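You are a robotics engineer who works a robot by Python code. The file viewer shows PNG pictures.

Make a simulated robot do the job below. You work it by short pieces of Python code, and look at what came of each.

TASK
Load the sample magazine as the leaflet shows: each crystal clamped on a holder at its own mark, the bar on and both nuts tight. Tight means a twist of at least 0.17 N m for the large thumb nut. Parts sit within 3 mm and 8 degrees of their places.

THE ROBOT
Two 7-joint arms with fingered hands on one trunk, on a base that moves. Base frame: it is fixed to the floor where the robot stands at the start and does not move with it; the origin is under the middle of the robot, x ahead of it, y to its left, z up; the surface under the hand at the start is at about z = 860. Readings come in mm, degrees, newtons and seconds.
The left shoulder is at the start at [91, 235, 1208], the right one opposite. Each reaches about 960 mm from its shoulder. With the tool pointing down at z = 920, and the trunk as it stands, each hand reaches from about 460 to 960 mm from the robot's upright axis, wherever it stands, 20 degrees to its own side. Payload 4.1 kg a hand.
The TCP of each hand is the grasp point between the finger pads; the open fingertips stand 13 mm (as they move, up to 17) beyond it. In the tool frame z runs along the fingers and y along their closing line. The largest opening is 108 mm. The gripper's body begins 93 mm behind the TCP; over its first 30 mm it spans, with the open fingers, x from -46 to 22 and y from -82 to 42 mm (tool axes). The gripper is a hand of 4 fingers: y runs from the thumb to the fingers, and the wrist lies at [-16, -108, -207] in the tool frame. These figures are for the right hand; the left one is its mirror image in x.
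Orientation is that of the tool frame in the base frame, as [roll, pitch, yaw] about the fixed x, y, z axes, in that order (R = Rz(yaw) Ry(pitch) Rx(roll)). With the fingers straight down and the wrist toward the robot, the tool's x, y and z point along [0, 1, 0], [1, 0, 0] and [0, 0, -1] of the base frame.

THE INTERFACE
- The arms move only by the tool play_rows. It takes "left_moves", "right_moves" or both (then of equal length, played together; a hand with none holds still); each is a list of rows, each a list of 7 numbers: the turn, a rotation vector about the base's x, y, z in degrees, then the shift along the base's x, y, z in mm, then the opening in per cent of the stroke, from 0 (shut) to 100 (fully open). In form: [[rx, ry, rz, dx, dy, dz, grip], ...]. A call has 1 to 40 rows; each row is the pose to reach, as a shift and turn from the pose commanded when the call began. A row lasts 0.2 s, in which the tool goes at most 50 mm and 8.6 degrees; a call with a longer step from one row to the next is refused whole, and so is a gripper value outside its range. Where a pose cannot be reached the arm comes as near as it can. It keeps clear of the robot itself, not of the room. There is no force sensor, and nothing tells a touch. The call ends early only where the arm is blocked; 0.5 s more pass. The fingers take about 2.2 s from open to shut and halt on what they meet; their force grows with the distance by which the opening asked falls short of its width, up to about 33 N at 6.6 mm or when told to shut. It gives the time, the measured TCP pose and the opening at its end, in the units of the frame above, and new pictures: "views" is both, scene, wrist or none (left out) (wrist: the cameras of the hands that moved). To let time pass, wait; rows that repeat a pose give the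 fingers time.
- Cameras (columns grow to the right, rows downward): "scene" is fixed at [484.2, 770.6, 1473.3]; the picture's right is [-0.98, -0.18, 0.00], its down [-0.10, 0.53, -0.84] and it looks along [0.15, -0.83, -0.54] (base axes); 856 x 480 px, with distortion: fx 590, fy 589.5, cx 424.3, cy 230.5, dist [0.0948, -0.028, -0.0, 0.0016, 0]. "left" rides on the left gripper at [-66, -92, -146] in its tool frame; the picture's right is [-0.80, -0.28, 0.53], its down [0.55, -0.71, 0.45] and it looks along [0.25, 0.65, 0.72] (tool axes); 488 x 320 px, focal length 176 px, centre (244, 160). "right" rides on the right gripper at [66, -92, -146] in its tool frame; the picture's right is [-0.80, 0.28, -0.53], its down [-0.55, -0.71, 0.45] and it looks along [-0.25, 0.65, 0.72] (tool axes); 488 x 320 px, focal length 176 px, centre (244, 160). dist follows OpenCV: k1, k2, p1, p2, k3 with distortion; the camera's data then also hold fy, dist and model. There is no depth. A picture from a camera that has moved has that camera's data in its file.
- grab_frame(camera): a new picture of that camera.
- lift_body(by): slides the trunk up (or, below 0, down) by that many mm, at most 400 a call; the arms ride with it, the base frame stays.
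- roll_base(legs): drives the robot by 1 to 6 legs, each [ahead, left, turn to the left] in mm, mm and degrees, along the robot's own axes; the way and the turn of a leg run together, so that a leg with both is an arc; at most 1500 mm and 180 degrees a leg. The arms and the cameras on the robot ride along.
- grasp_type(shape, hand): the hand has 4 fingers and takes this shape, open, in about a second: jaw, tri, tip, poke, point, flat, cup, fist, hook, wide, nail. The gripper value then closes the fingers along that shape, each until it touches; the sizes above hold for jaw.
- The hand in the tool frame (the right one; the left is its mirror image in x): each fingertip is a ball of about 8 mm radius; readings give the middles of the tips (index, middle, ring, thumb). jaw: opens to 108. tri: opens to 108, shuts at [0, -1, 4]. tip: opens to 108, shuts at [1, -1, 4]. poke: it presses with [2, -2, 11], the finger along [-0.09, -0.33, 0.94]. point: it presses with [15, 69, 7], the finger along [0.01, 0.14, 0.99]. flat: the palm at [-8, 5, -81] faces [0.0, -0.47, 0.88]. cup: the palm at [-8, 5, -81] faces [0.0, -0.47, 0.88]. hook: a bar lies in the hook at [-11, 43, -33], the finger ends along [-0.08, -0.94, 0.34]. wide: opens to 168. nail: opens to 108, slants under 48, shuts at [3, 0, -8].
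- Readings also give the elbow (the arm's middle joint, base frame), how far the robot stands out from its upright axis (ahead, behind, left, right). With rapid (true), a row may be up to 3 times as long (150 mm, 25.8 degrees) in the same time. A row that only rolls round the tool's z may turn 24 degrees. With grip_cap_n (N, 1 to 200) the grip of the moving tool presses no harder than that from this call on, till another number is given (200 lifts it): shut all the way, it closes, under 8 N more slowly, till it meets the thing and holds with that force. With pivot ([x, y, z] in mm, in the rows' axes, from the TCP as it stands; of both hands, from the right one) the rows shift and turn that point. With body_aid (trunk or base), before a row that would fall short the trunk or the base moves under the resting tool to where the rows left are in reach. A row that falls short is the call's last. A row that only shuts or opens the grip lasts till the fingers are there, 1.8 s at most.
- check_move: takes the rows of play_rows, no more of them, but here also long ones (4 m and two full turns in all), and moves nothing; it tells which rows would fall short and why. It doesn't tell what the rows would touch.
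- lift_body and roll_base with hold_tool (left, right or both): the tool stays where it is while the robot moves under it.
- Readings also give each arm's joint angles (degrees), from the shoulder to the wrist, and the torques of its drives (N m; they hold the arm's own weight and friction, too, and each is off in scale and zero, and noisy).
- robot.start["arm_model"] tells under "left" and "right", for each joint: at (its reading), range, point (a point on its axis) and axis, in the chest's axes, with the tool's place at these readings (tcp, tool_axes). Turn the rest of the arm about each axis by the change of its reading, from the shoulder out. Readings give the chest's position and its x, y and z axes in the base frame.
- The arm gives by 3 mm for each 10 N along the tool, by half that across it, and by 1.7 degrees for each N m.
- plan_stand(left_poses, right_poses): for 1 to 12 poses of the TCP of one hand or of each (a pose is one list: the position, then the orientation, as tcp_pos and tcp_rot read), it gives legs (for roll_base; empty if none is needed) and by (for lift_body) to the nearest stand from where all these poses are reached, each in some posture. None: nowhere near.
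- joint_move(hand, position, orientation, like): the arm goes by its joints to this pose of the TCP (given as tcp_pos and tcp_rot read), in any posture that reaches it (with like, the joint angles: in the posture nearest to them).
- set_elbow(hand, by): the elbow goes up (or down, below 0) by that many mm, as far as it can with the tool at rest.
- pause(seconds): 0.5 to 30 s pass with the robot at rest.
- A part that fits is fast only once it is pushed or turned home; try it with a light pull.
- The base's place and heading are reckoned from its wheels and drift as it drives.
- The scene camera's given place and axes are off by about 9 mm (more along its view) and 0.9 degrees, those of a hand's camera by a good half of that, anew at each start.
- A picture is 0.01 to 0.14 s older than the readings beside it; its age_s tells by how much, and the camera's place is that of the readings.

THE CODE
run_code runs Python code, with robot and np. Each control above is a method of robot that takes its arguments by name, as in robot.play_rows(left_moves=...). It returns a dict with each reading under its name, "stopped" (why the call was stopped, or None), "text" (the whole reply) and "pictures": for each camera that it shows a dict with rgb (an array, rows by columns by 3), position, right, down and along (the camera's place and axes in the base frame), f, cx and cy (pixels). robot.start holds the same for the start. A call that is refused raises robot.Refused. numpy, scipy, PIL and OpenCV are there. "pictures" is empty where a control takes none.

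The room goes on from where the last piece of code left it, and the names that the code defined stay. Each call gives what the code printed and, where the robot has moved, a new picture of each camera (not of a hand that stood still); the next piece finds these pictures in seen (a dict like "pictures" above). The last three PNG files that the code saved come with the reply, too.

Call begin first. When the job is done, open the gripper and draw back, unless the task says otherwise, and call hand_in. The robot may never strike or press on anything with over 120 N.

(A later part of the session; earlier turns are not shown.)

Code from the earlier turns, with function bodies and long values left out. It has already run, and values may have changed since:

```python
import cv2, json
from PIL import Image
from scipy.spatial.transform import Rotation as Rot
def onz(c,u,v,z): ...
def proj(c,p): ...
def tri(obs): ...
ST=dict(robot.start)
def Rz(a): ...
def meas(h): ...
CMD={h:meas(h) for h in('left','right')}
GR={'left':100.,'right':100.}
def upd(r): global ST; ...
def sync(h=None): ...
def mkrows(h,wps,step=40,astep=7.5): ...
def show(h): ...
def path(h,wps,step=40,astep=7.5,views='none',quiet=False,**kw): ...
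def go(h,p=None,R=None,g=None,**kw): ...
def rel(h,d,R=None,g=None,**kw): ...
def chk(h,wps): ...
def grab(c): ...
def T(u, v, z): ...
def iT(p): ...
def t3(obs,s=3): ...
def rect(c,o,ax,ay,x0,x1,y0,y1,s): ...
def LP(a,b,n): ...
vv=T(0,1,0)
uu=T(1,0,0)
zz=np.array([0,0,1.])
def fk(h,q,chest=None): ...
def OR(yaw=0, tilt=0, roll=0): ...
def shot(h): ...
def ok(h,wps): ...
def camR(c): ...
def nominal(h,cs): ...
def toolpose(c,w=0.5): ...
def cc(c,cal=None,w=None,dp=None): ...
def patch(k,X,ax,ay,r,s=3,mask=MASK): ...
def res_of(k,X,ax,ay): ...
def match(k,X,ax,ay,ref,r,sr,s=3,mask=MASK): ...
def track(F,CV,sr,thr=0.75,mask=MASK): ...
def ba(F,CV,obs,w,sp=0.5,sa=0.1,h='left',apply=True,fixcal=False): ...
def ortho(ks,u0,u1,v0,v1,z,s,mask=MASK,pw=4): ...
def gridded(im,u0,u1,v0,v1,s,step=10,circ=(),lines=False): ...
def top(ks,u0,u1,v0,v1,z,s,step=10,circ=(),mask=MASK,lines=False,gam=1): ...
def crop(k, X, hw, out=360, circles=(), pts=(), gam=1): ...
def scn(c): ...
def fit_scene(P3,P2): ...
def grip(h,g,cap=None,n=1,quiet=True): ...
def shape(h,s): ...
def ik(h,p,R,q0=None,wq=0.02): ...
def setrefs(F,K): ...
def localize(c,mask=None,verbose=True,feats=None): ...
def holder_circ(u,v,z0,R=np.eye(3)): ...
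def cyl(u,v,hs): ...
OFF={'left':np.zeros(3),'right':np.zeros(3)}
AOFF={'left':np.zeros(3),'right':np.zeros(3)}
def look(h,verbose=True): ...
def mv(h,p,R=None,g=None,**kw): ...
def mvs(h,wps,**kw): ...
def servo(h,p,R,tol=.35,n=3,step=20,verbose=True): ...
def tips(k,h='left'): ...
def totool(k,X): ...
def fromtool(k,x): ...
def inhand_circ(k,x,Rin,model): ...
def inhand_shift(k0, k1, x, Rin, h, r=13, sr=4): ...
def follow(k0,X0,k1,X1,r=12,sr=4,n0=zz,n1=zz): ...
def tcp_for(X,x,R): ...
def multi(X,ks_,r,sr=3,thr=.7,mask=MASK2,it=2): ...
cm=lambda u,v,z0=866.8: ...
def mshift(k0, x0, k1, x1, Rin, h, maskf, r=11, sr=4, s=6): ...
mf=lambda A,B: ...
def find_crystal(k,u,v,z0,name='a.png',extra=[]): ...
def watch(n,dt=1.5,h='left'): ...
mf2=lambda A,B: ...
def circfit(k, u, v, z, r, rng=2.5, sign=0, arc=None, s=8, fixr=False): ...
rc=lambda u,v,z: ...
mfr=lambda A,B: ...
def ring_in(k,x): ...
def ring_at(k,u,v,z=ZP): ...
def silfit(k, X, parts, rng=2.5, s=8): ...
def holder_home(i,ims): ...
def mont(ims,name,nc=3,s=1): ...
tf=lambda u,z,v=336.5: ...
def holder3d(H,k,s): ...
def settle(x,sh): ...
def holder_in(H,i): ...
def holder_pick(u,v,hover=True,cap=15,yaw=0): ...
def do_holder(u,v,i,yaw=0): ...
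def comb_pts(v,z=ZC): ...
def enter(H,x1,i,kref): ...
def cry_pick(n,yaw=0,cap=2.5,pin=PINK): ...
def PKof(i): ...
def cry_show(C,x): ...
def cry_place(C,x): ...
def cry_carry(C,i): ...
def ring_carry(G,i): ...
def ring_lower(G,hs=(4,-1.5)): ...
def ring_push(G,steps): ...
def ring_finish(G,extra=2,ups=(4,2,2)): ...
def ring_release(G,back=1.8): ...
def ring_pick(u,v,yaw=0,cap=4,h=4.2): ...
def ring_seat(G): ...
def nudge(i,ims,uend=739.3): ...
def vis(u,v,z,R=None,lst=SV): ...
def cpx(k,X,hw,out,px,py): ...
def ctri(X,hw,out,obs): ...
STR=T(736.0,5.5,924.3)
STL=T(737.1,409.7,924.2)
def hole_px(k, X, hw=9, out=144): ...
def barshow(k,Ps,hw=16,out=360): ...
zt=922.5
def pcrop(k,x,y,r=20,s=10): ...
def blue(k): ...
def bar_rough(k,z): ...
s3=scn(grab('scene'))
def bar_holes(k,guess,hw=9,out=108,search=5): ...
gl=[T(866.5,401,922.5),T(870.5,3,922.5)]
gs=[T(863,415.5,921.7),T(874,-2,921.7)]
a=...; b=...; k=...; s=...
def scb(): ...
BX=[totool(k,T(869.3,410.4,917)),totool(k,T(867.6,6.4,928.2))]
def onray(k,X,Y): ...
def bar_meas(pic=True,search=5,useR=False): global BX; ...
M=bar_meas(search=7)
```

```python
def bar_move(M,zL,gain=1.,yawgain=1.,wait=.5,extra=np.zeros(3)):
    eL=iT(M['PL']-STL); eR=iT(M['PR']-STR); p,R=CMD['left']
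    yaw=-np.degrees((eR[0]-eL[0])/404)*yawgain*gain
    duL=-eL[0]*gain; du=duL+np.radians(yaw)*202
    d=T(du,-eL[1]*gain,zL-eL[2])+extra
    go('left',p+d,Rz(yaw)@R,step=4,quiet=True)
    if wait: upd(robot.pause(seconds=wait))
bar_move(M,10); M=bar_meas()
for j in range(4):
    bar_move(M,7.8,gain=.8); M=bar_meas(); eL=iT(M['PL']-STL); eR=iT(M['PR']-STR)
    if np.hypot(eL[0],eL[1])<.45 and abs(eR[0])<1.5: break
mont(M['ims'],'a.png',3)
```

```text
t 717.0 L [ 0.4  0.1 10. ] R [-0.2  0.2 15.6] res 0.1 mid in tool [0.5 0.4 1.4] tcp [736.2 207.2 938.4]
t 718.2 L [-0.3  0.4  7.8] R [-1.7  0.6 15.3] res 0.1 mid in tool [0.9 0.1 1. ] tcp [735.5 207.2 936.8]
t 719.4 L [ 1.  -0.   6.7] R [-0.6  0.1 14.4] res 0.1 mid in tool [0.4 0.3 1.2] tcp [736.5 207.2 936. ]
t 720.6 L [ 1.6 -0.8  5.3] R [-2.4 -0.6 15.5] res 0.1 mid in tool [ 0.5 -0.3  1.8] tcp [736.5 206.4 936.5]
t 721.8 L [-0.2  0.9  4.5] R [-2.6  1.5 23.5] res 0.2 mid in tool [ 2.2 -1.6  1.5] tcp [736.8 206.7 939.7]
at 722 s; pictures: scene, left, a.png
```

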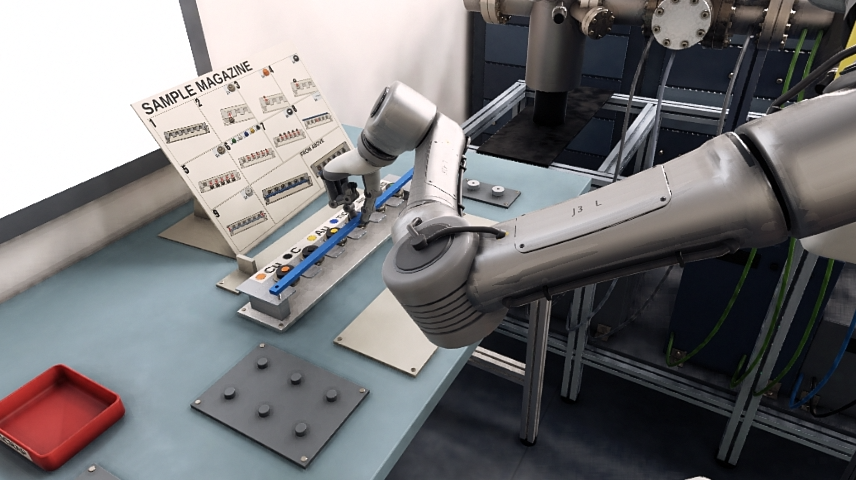

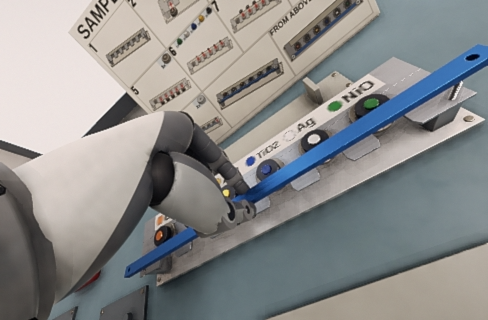

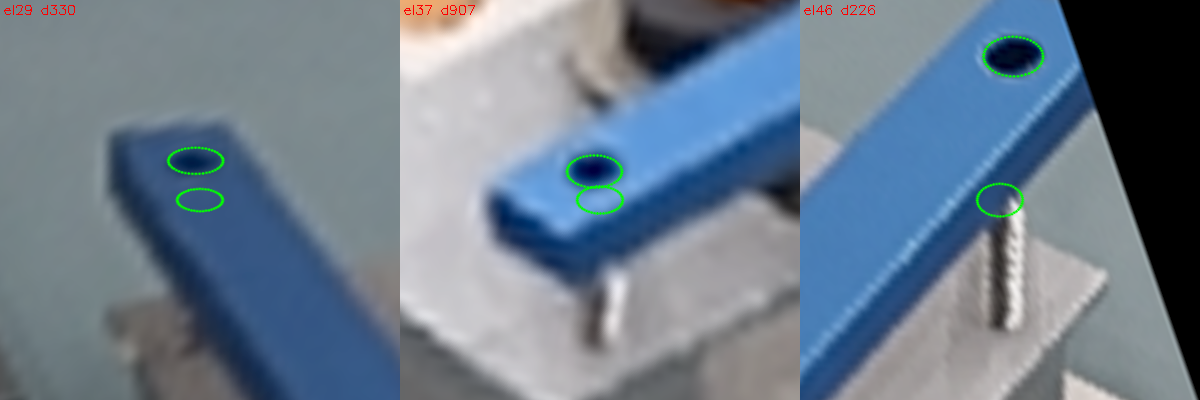

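```python
print(ST['left_fingertips'],ST['left_opening'])
M2=bar_meas(); k=M2['k']; s=M2['s']; mid=(M2['PL']+M2['PR'])/2
def barpts(PL,PR,f):
    c=PL+(PR-PL)*f; return [c+T(a,0,b) for a in (-7,7) for b in (0,-6)]
ims=M2['ims']+[crop(k,mid,25,400,gam=.7,pts=barpts(M2['PL'],M2['PR'],.53)),crop(s,mid,30,400,gam=.7,pts=barpts(M2['PL'],M2['PR'],.45)),crop(k,M2['PL']*.3+M2['PR']*.7,20,400,gam=.7,pts=barpts(M2['PL'],M2['PR'],.7))]
mont(ims,'a.png',3)
```

```text
[[-3.1, 8.8, 4.8], [8.6, -1.7, -63.2], [26.8, -3.9, -71.4], [0.3, -14.6, 3.3]] 6.9
t 721.8 L [-0.2  0.9  4.5] R [-2.6  1.5 23.5] res 0.2 mid in tool [ 2.2 -1.6  1.5] tcp [736.8 206.7 939.8]
at 722 s; pictures: a.png
```

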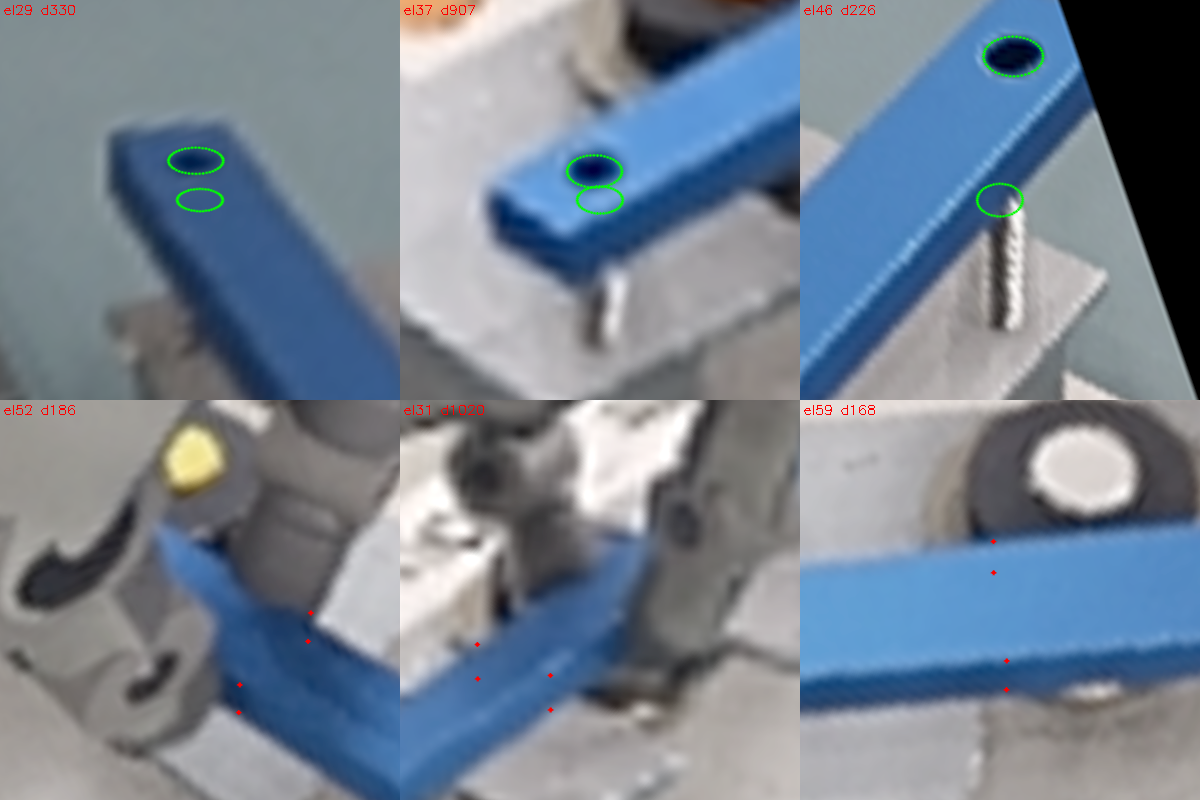

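```python
rel('left',T(.8,-.6,-5),step=2.5,quiet=True)
M=bar_meas(search=7); print(ST['left_fingertips'],ST['left_opening']); mont(M['ims'],'a.png',3)
```

```text
t 723.7 L [0.8 1.3 1.6] R [ 1.5  1.6 15.8] res 0.3 mid in tool [ 2.3 -0.3  1.2] tcp [738.1 206.7 934.2]
[[-0.9, 10.2, 4.7], [8.6, -1.7, -63.2], [26.8, -3.9, -71.4], [-0.3, -13.9, 2.7]] 6.1
at 724 s; pictures: scene, left, a.png
```

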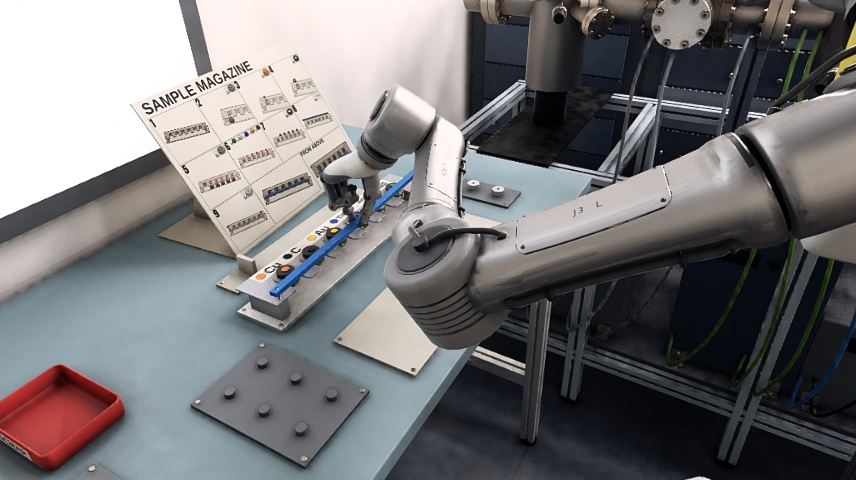

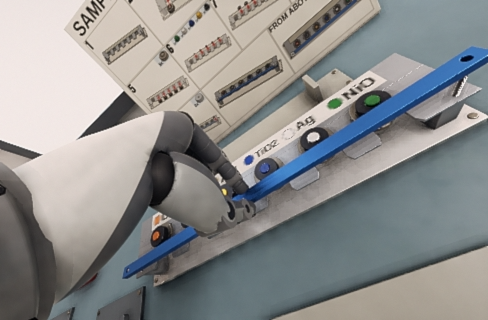

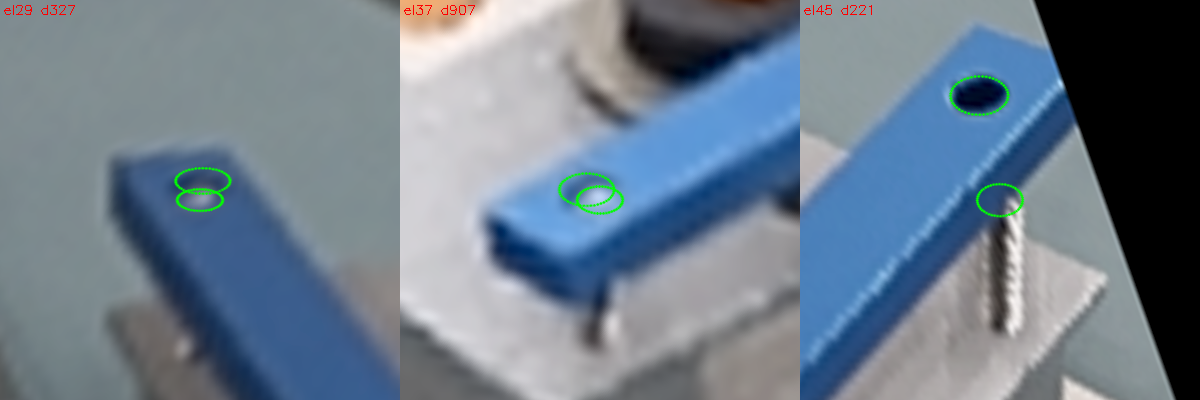

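```python
STR=T(735.5,5.2,924.3)
def r_meas():
    global BX
    k=look('left',False); s=scb(); g=fromtool(k,BX[1]); a=bar_holes(k,[g],search=7)[0]
    o=k['position']; d=a-o; t=((STR@vv+.3)-o@vv)/(d@vv); PR=o+t*d; BX[1]=totool(k,PR)
    print('t',ST['t'],'R',iT(PR-STR).round(2),'tcp',iT(k['tp']).round(1),ST['left_fingertips'][0],ST['left_fingertips'][3])
    return dict(k=k,s=s,PR=PR,ims=[crop(k,STR,20,400,[(PR,3)],pts=[STR,STR-[0,0,10],STR-[0,0,19.4]],gam=.8),crop(s,STL,22,400,gam=.8)])
def r_move(M,dz,gain=.9):
    e=iT(M['PR']-STR); p,R=CMD['left']; du=-e[0]*gain
    go('left',p+T(du/2,0,dz),Rz(np.degrees(du/404))@R,step=3,quiet=True); upd(robot.pause(seconds=.5))
M=r_meas(); ims=[M['ims']]
r_move(M,-3); M=r_meas(); ims.append(M['ims'])
e=iT(M['PR']-STR); r_move(M,-max(0,(e[2]-8.5)*.5)); M=r_meas(); ims.append(M['ims'])
mont([a[0] for a in ims]+[a[1] for a in ims],'a.png',3)
```

```text
t 723.7 R [ 3.1  0.3 14.1] tcp [738.1 206.7 934.2] [-0.9, 10.2, 4.7] [-0.3, -13.9, 2.7]
t 725.1 R [-0.8  0.3  8.2] tcp [736.2 207.  931.1] [-0.9, 10.2, 4.7] [-0.3, -13.9, 2.7]
t 726.3 R [-0.8  0.3  8.3] tcp [736.2 207.  931.2] [-0.9, 10.2, 4.7] [-0.3, -13.9, 2.7]
at 726 s; pictures: scene, left, a.png
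```

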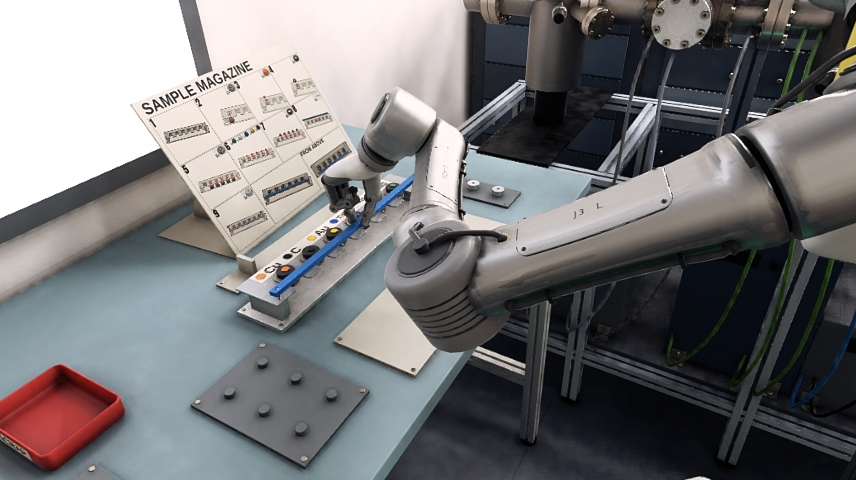

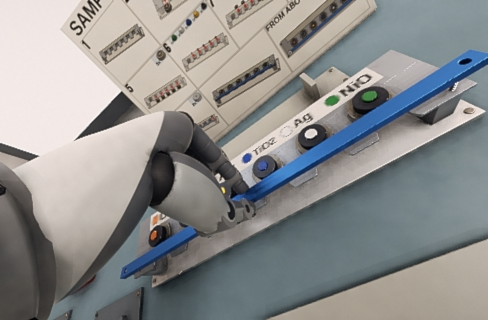

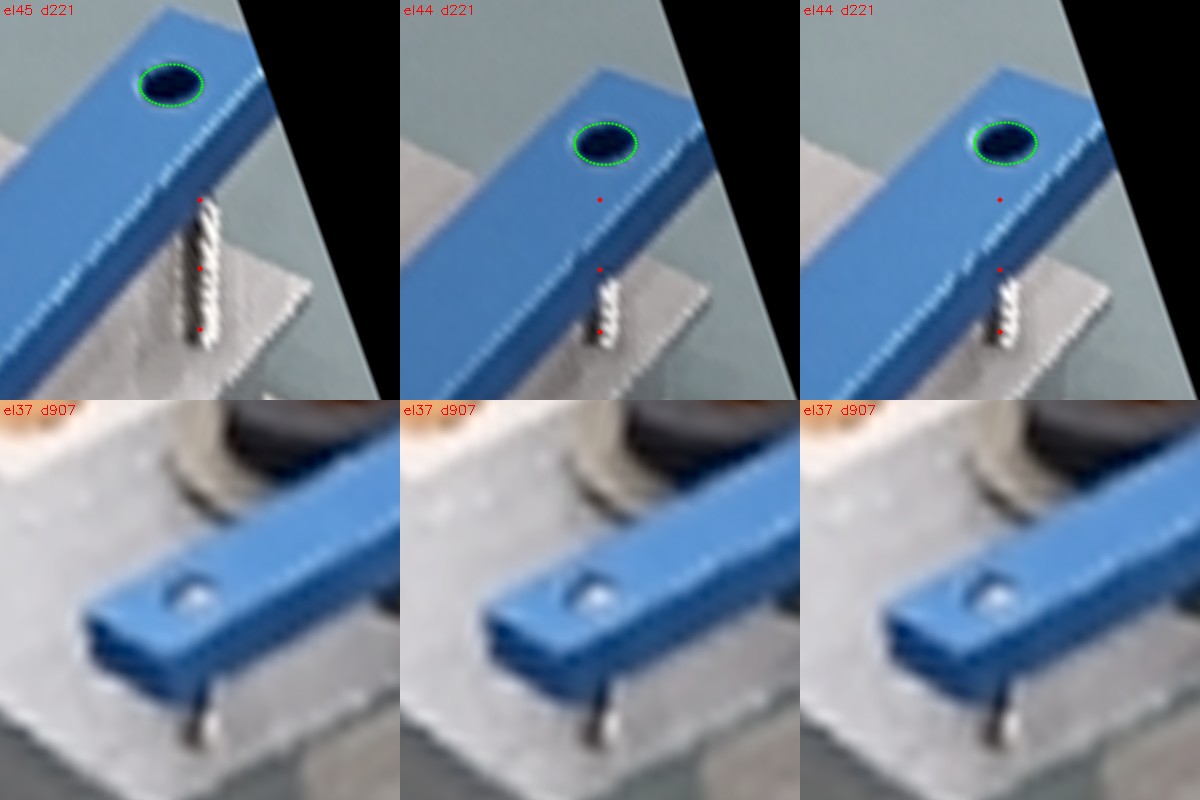

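```python
p,R=CMD['left']; ims=[]
go('left',p+T(.35,-.5,-.8),R,quiet=True); M=r_meas(); ims.append(M['ims'])
rel('left',[0,0,-1.5],quiet=True); M=r_meas(); ims.append(M['ims'])
rel('left',[0,0,-2],quiet=True); M=r_meas(); ims.append(M['ims'])
mont([a[0] for a in ims]+[a[1] for a in ims],'a.png',3)
```

```text
t 727.1 R [0.5 0.3 7.6] tcp [736.8 206.9 930.9] [-0.9, 10.2, 4.7] [-0.3, -13.9, 2.7]
t 727.8 R [1.2 0.3 5. ] tcp [737.1 206.9 929.5] [-0.9, 10.2, 4.7] [-0.3, -13.9, 2.7]
t 728.5 R [1.2 0.3 1.6] tcp [737.  206.9 926.9] [-1.5, 10.8, 4.5] [-0.5, -12.8, 2.9]
at 729 s; pictures: scene, left, a.png
```

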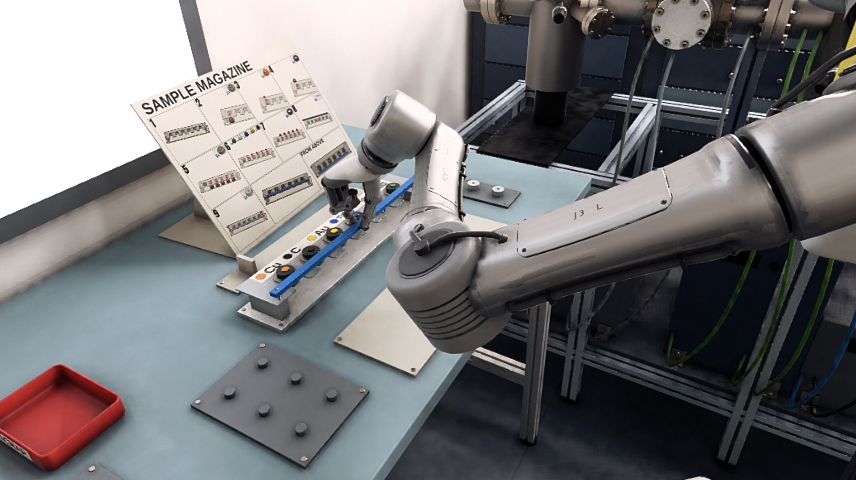

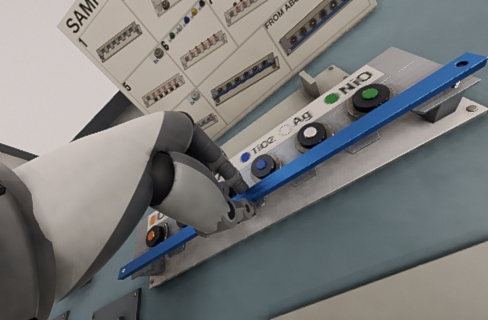

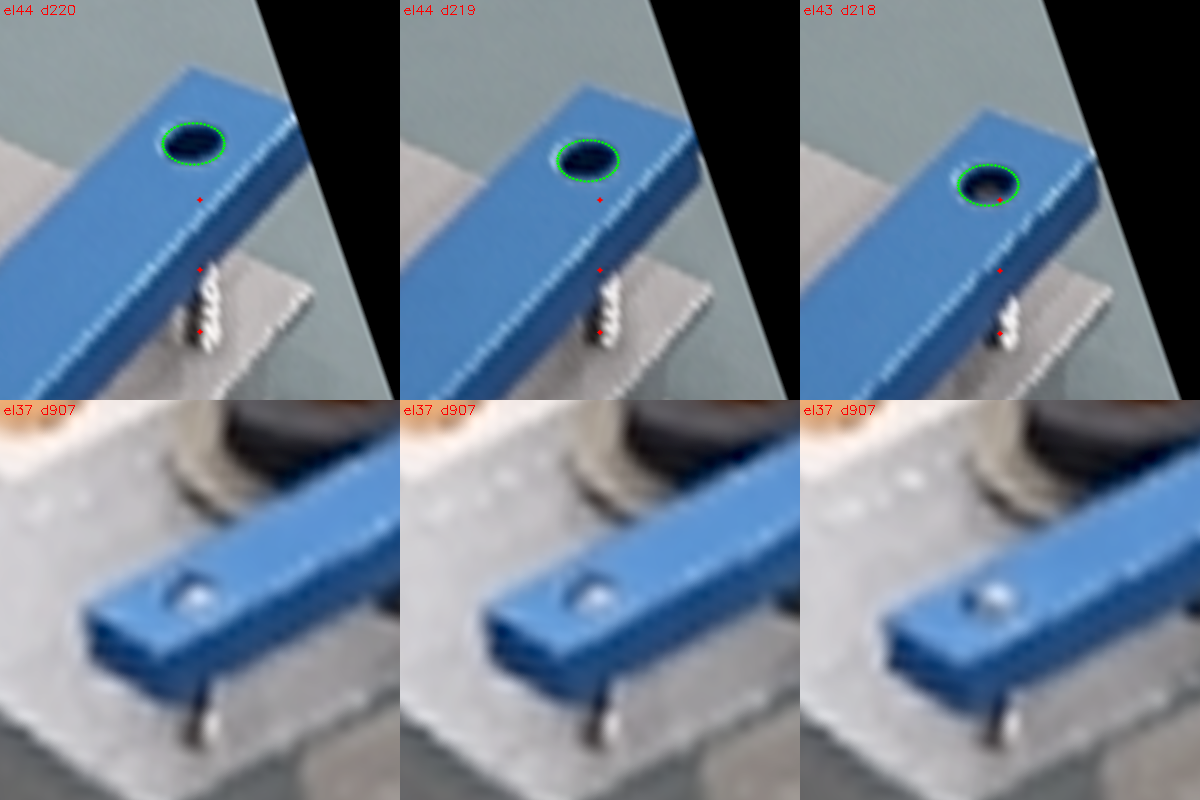

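```python
ims=[]
def snap():
    k=look('left',False); s=scb(); print(iT(k['tp']).round(1),iT(OFF['left']),ST['left_opening'])
    ims.append([crop(k,STR-[0,0,8],24,400,gam=.8),crop(s,STL-[0,0,8],24,400,gam=.8)]); return k
rel('left',T(-.6,-.3,-4.5),step=2.5,quiet=True); k=snap()
rel('left',T(0,0,-(k['tp'][2]-918.6)),step=2,quiet=True); k=snap()
grip('left',20,n=2); k=snap()
mont([a[0] for a in ims]+[a[1] for a in ims],'a.png',3)
```

```text
[736.7 206.8 922.7] [ 0.9 -1.2  0.7] 6.7
[736.2 206.6 918.6] [ 0.4 -1.4  0.8] 6.7
[736.2 206.1 918.3] [ 0.4 -1.9  0.4] 23.6
at 733 s; pictures: scene, left, a.png
```

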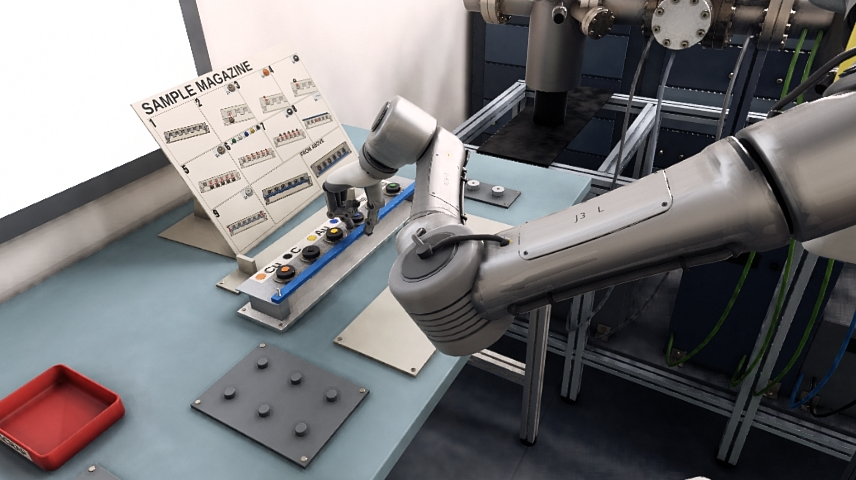

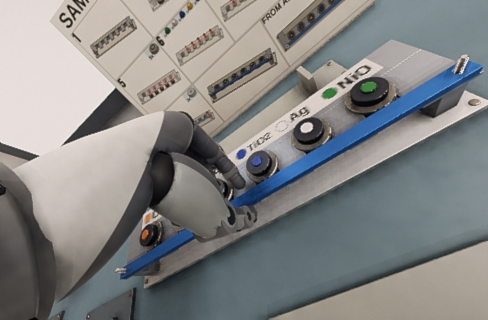

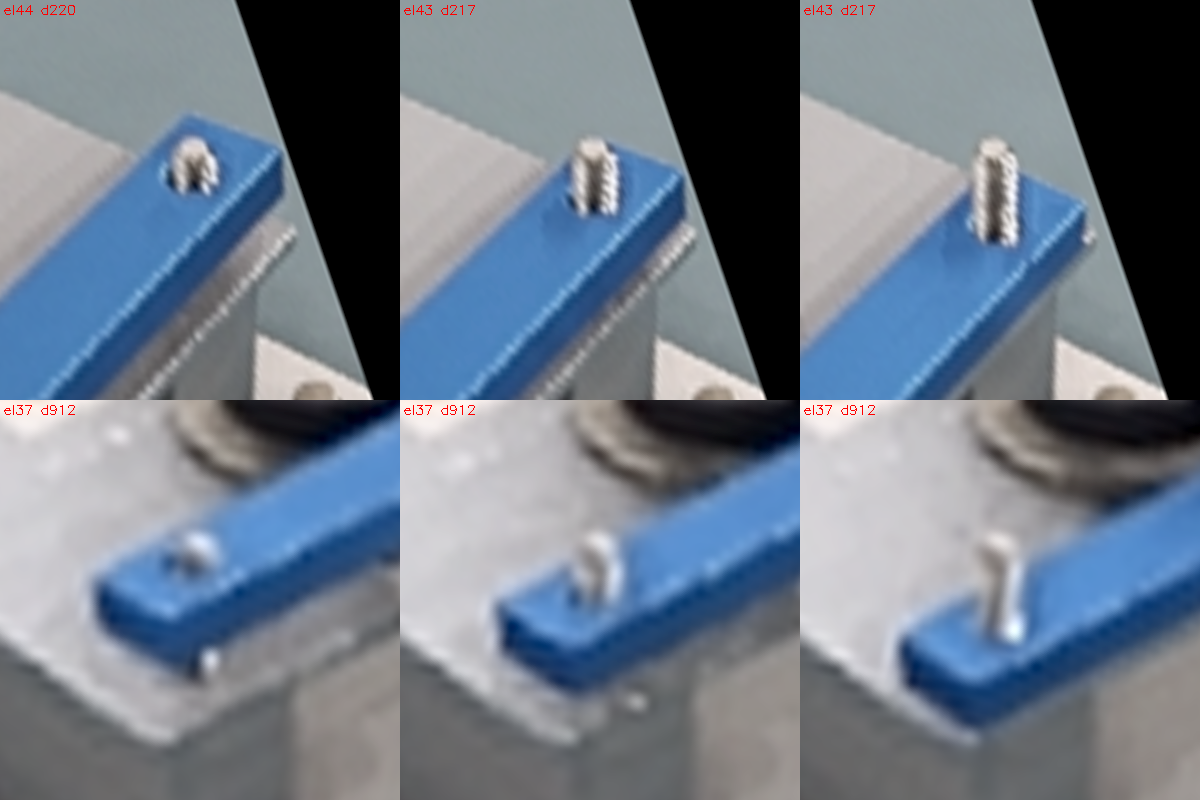

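```python
mvs('left',[(T(736.2,206.3,935),None,None,6),(T(735,200,955),OR(),None,15)])
NV=[]
for p in [(740,100,950),(700,30,945),(660,-10,930),(700,-30,935),(610,-30,925),(560,-20,905),(570,-70,915)]: vis(*p,lst=NV)
N1=T(655,-90,880); N2=T(600,-90,880)
mont([crop(k,(N1+N2)/2,60,360,pts=[N1,N2],gam=.8) for k in NV],'a.png',4)
```

```text
0 [739.6 100.  951.8] 24
1 [700.   29.4 944.6] 22
2 [659.8 -10.4 929.7] 21
3 [700.5 -29.4 934.9] 17
4 [609.  -29.2 925. ] 22
5 [559.9 -20.  905.5] 23
6 [571.1 -71.5 915. ] 21
at 741 s; pictures: scene, left, a.png
```

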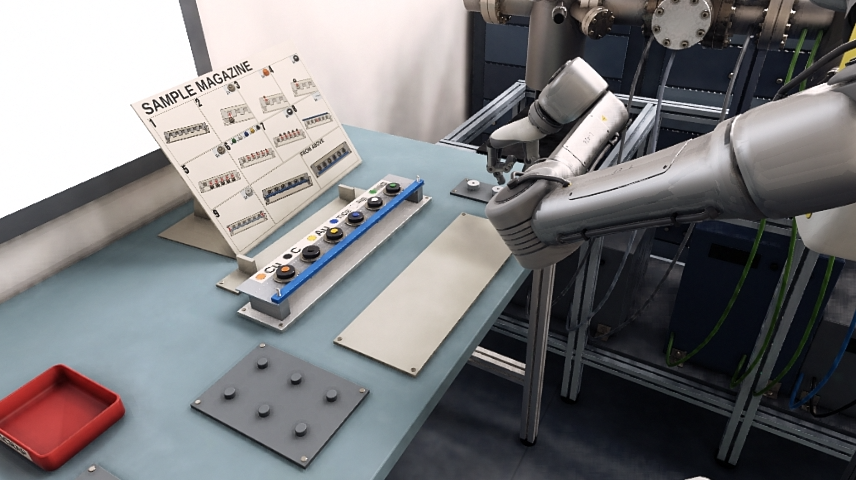

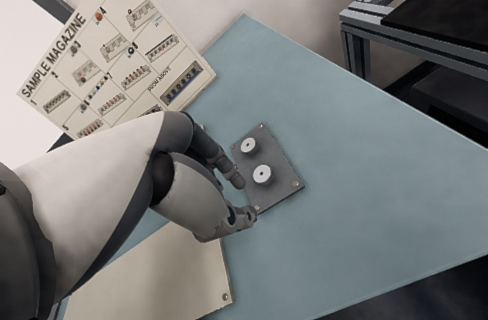

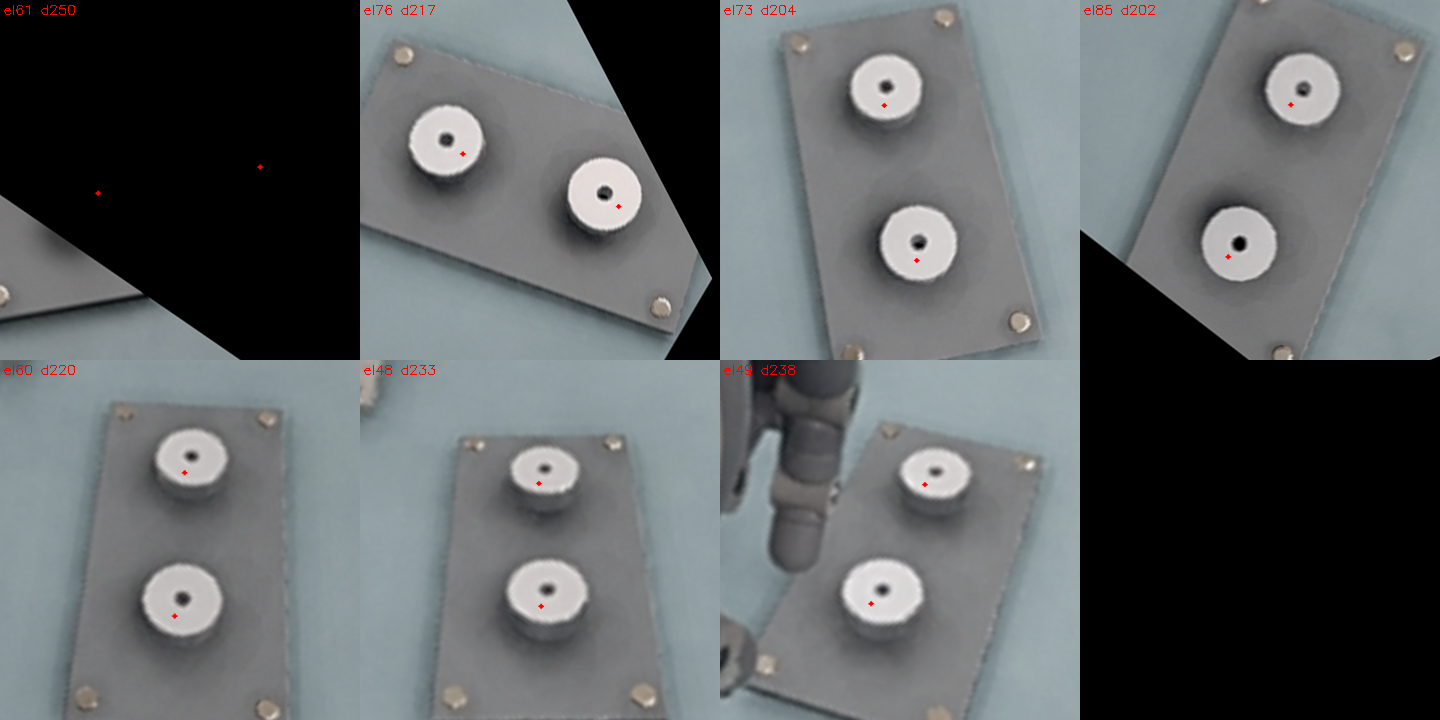

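```python
Xc=(N1+N2)/2
N1=ctri(Xc,60,360,[(NV[1],86,139),(NV[2],166,86),(NV[3],223,89),(NV[4],191,96),(NV[5],185,108),(NV[6],215,111)])
N2=ctri(Xc,60,360,[(NV[1],245,193),(NV[2],198,242),(NV[3],159,243),(NV[4],182,238),(NV[5],187,229),(NV[6],162,229)])
for N in (N1,N2):
    q=iT(N)
    for j in (2,3,4): print([float(x) for x in circfit(NV[j],q[0],q[1],q[2],12.4,sign=-1)])
ks=[k for k in LASTK] if 'LASTK' in globals() else []
k7=vis(540,30,893,OR(0,0,0),lst=NV)
s=scb()
mont([crop(k_,N-[0,0,8],22,440,[(N,12.4),(N*[1,1,0]+[0,0,867],6)],gam=.6) for N in (N1,N2) for k_ in (NV[5],k7,s)],'a.png',3)
print(robot.start['arm_model']['left'])
```

```text
[661.2 -92.2 881.6] 0.6
[605.4 -92.  881.5] 0.5
[661.04, -91.92, 12.2, 0.12]
[661.14, -91.91, 12.13, 0.07]
[661.03, -92.35, 12.25, 0.08]
[605.31, -91.72, 12.09, 0.1]
[605.36, -91.75, 12.09, 0.02]
[605.3, -92.17, 12.17, 0.07]
7 [539.7  31.4 891.9] 19
{'at': [72.5, 50.97, -47.95, 123.87, 58.58, -101.89, 76.88], 'range': [[-66.0, 170.0], [-23.0, 147.0], [-147.0, 147.0], [2.0, 144.0], [-164.0, 164.0], [-115.0, 115.0], [-172.0, 172.0]], 'point': [[64.9, 166.5, 0.5], [85.6, 235.6, 15.0], [176.7, 305.1, 6.8], [407.9, 443.9, -2.5], [444.5, 346.1, 32.8], [506.4, 147.0, 138.5], [539.8, 147.0, 94.8]], 'axis': [[0.0013, -0.9556, -0.2948], [0.2967, -0.2812, 0.9126], [-0.793, -0.605, 0.0714], [0.1361, -0.2902, -0.9472], [-0.0511, 0.9528, -0.2992], [-0.7733, -0.2273, -0.5919], [-0.6079, 0.0006, 0.794]], 'slides': [False, False, False, False, False, False, False], 'tcp': [616.2, 130.6, -67.6], 'tool_axes': [[0.0001, 1.0, -0.0006], [1.0, -0.0001, 0.0076], [0.0076, -0.0006, -1.0]]}
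at 742 s; pictures: scene, left, a.png
```

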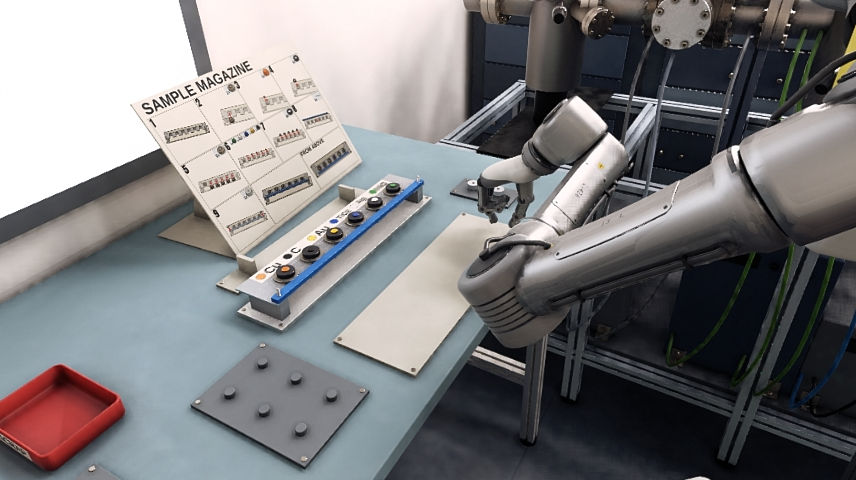

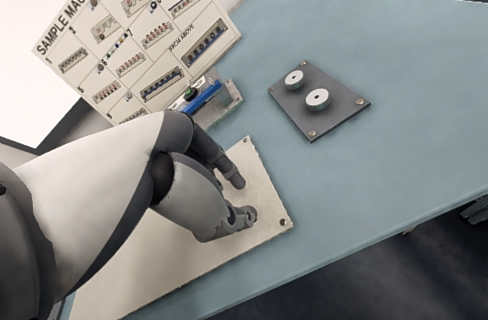

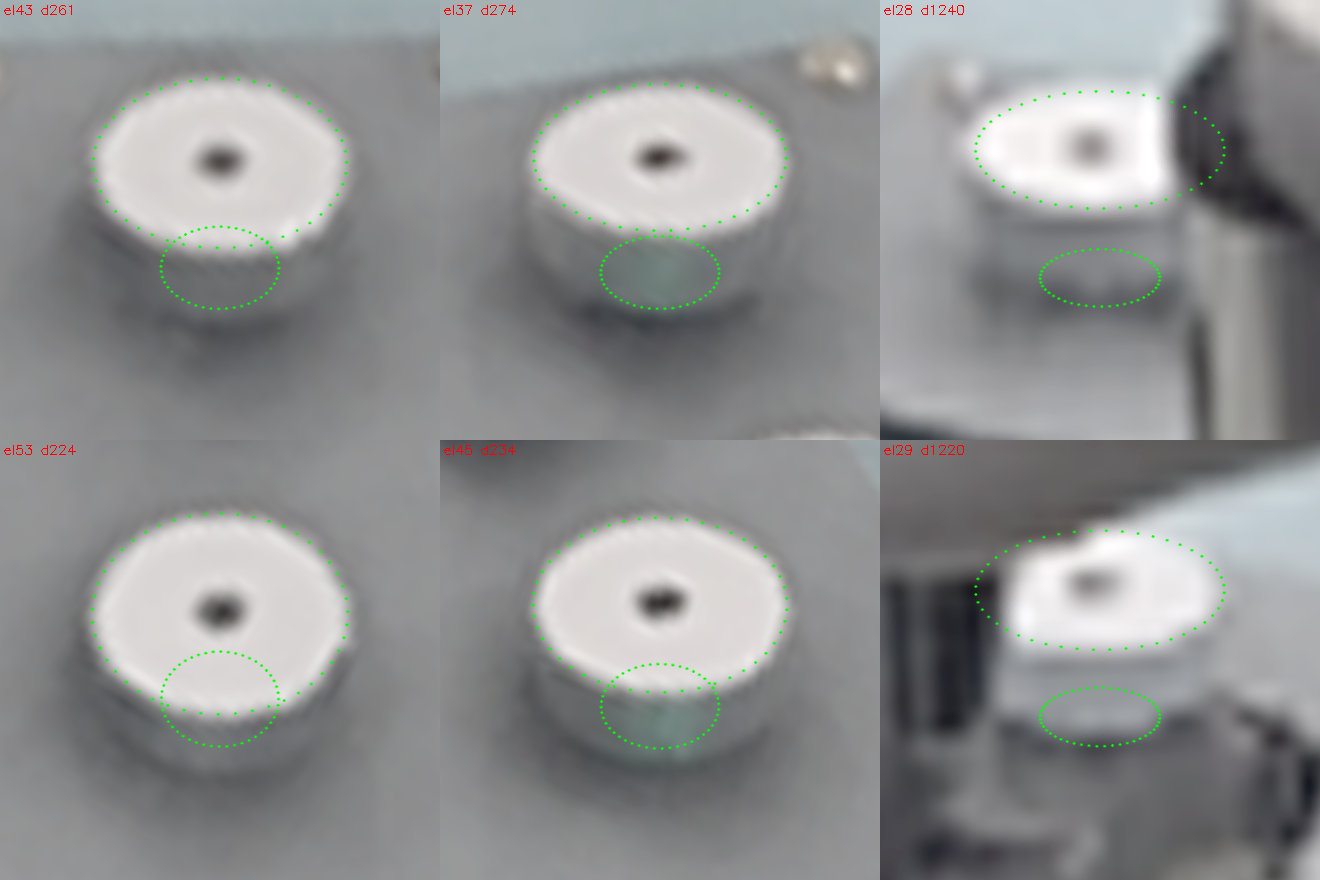

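```python
N1=T(661.1,-92.0,881.5); N2=T(605.3,-91.9,881.5)
def yawrange(P,sgn,lim=170,st=10):
    p0,R0_=CMD['left']; rows=[]; ys=list(range(0,lim+1,st))
    for y in ys:
        R=OR(sgn*y); rows.append([float(x) for x in list(np.degrees(Rot.from_matrix(R@R0_.T).as_rotvec()))+list(P-p0)+[GR['left']]])
    r=robot.check_move(left_moves=rows); print(sgn,r['text'].split('\n')[0][:400])
for P in (STL+[0,0,8],STR+[0,0,8]):
    print(iT(P))
    for sg in (1,-1): yawrange(P,sg)
    for sg in (1,-1):
        q=None
        for y in range(0,151,30):
            q,e=ik('left',P,OR(sg*y),q0=q); print('  ',sg*y,q.round(0),round(e,1),iT(fk('left',q)[2][3]).round(0))
```

```text
[737.1 409.7 932.2]
1 left hand would fall short: row 15, 16, 17, 18 (row 15: the arm is stretched; short by 1.0 mm and 4.0 degrees; no clear posture reaches the last pose from here; it does with the base 100.0 mm ahead and 0.0 to the left; it does with the tool turned by [-15.0, -26.0, 0.0] degrees about the base axes; with body_aid the robot looks for a place from which the rows are in reach)
-1 left hand would fall short: row 13, 14, 15, 16, 17, 18 (row 13: the arm is stretched; short by 1.0 mm and 9.0 degrees; no clear posture reaches the last pose from here; it does with the base 100.0 mm ahead and 0.0 to the left; it does with the tool turned by [-5.0, -30.0, 0.0] degrees about the base axes; with body_aid the robot looks for a place from which the rows are in reach)
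   0 [ 47.  51. -55.  94.  38. -63.  56.] 0.0 [ 341.  611. 1140.]
   30 [ 48.  44. -53.  92.  27. -84.  82.] 0.0 [ 361.  571. 1116.]
   60 [  51.   34.  -51.   82.   24. -102.  103.] 0.0 [ 389.  514. 1104.]
   90 [  58.   28.  -52.   67.   31. -114.  126.] 0.0 [ 420.  461. 1122.]
   120 [  70.   24.  -66.   47.   58. -114.  152.] 0.0 [ 454.  414. 1181.]
   150 [  79.   17.  -85.   21.   90. -109.  167.] 14.5 [ 466.  351. 1216.]
   0 [ 47.  51. -55.  94.  38. -63.  56.] 0.0 [ 341.  611. 1140.]
   -30 [ 49.  54. -54.  90.  63. -50.  14.] 0.0 [ 341.  623. 1162.]
   -60 [ 52.  49. -45.  76.  89. -61. -35.] 0.0 [ 364.  596. 1159.]
   -90 [ 60.  40. -42.  53.  99. -82. -75.] 0.0 [ 412.  535. 1174.]
   -120 [  72.   27.  -40.   21.   91. -101. -114.] 11.0 [ 460.  431. 1215.]
   -150 [  74.   24.  -52.   21.   91. -108. -139.] 29.4 [ 465.  406. 1219.]
[735.5   5.2 932.3]
1 left hand would fall short: row 7, 8, 9, 10, 11, 12, 13, 14, 15, 16, 17, 18 (row 7: the arm is stretched; short by 2.0 mm and 6.0 degrees; no clear posture reaches the last pose from here; it does with the base 141.0 mm ahead and -141.0 to the left; with body_aid the robot looks for a place from which the rows are in reach)
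-1 left hand would fall short: row 11, 12, 13, 14, 15, 16, 17, 18 (row 11: the arm is stretched; short by 2.0 mm and 5.0 degrees; no clear posture reaches the last pose from here; it does with the base 200.0 mm ahead and 0.0 to the left; with body_aid the robot looks for a place from which the rows are in reach)
   0 [ 66.   5. -66.  65.  27. -76.  74.] 0.0 [ 432.  301. 1129.]
   30 [ 70.  -5. -65.  49.  25. -89.  96.] 0.0 [ 417.  228. 1143.]
   60 [  90.  -17. -113.   21.   88.  -83.  120.] 10.1 [ 390.  133. 1215.]
   90 [  90.  -16. -105.   21.   90.  -92.  144.] 47.8 [ 394.  137. 1221.]
   120 [ 89. -13. -90.  21.  90. -99. 169.] 77.1 [ 405.  150. 1228.]
   150 [  92.  -16. -146.    5.  162.  -97.  171.] 111.3 [ 401.  147. 1220.]
   0 [ 66.   5. -66.  65.  27. -76.  74.] 0.0 [ 432.  301. 1129.]
   -30 [ 66.  12. -67.  70.  40. -59.  45.] 0.0 [ 442.  345. 1140.]
   -60 [ 68.  13. -62.  64.  66. -53.  -0.] 0.0 [ 448.  345. 1154.]
   -90 [ 75.   2. -49.  35.  87. -67. -56.] 0.1 [ 448.  266. 1190.]
   -120 [ 81.  -3. -44.  21.  91. -79. -89.] 35.1 [ 442.  227. 1218.]
   -150 [  82.   -4.  -49.   21.   91.  -90. -113.] 68.2 [ 439.  214. 1225.]
at 742 s; pictures: scene
```

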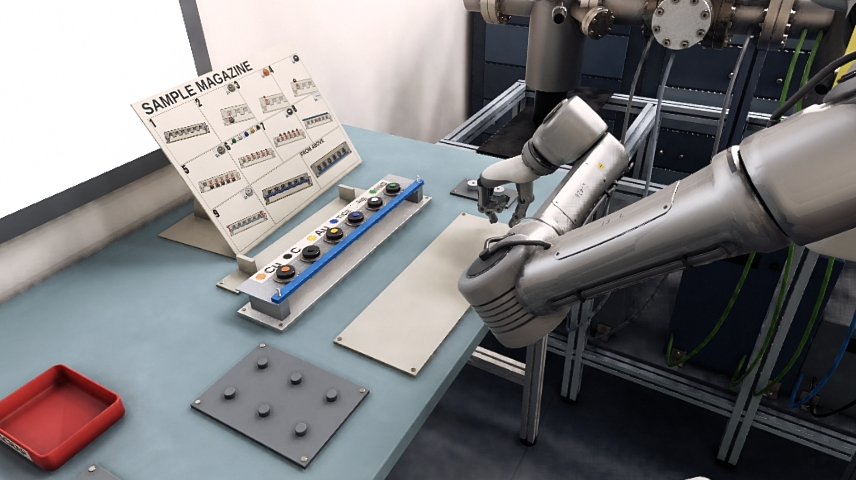

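```python
STR=T(735.8,5.4,924.3)
mvs('left',[(T(600,30,950),OR(),None,30),(T(725,10,965),OR(),None,35)])
shape('left','tri'); grip('left',36,cap=8,n=2,quiet=False)
def dry(S,yaws,z=950):
    out=[]; P=S*[1,1,0]+[0,0,z]
    for y in yaws:
        go('left',P,OR(y),astep=15 if abs(np.degrees(Rot.from_matrix(OR(y)@CMD['left'][1].T).as_rotvec()[:2])).max()<.01 and np.linalg.norm(P-CMD['left'][0])<.01 else 7.5,step=25,quiet=True)
        k=look('left',False); pm,Rm=meas('left')
        print(y,'off',iT(OFF['left']).round(2),'ang',(Rz(20)@AOFF['left']).round(2),'meas-cmd',iT(pm-P).round(2),'nf',k['raw']['nf'],np.round(ST['left_joint angles']),ST['t'])
        out.append((y,OFF['left'].copy(),AOFF['left'].copy(),k))
    return out
DR=dry(STR,[0,30,10,-10,-30,-50,-70,-30,30,0,-35,-70])
mont([crop(d[3],STR-[0,0,6],25,300,pts=[STR,STR-[0,0,13.4]],gam=.8) for d in DR],'a.png',4)
```

```text
grip 36 38.7 [[-9.3, 26.0, 3.7], [9.2, 26.5, 4.3], [27.1, -7.8, -59.7], [2.2, -28.6, 2.3]]
0 off [ 1.1 -1.2  0.9] ang [0.1 0.1 0.1] meas-cmd [ 1.3 -1.8  1. ] nf 16 [ 67.   6. -64.  69.  27. -79.  74.] 747.5
30 off [ 1.2 -2.9  0.8] ang [0.1 0.4 0.1] meas-cmd [ 2.2 -1.4 -0.3] nf 16 [ 72.  -3. -65.  54.  28. -92.  97.] 748.4
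10 off [ 0.2 -0.9  1. ] ang [ 0.1 -0.  -0.1] meas-cmd [-0.9 -1.4  1.7] nf 21 [ 71.   6. -70.  67.  31. -83.  86.] 749.2
-10 off [ 0.6 -1.6  0.2] ang [ 0.3 -0.3  0.2] meas-cmd [ 0.7 -1.8 -0.2] nf 13 [ 70.  11. -72.  72.  34. -71.  70.] 750.0
-30 off [ 1.1 -1.8  1.1] ang [ 0.  -0.2  0.1] meas-cmd [ 0.4 -2.2  1.5] nf 4 [ 70.  15. -72.  74.  43. -59.  50.] 750.8
-50 off [ 2.2 -2.   1.2] ang [-0.1 -0.3  0.1] meas-cmd [ 0.8 -2.3  0.6] nf 4 [ 73.  18. -73.  72.  60. -49.  23.] 751.6
-70 off [ 1.6 -1.9  1.1] ang [-0.  -0.3  0.2] meas-cmd [ 0.8 -1.4  1.6] nf 3 [ 75.  16. -69.  64.  82. -50. -12.] 752.6
-30 off [ 1.3 -2.2  1.3] ang [ 0.1 -0.   0.2] meas-cmd [ 1.4 -2.4  2.2] nf 4 [ 72.  16. -74.  75.  45. -58.  51.] 753.6
30 off [ 0.9 -2.3  1.6] ang [0.3 0.2 0.1] meas-cmd [ 1.9 -1.8  1.4] nf 15 [ 74.  -1. -70.  55.  32. -91. 100.] 755.0
0 off [ 0.8 -1.5  1.1] ang [ 0.1 -0.1  0.2] meas-cmd [ 1.5 -2.1  1.2] nf 16 [ 72.   9. -73.  70.  34. -76.  80.] 755.8
-35 off [ 1.1 -2.1  1.4] ang [ 0.2 -0.3 -0.1] meas-cmd [ 1.6 -2.3  1.5] nf 3 [ 72.  17. -74.  75.  48. -55.  45.] 756.8
-70 off [ 1.8 -1.4  1.4] ang [ 0.2 -0.1  0.2] meas-cmd [ 2.2 -1.6  1.3] nf 3 [ 76.  16. -70.  63.  84. -49. -12.] 758.0
at 758 s; pictures: scene, left, a.png
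```

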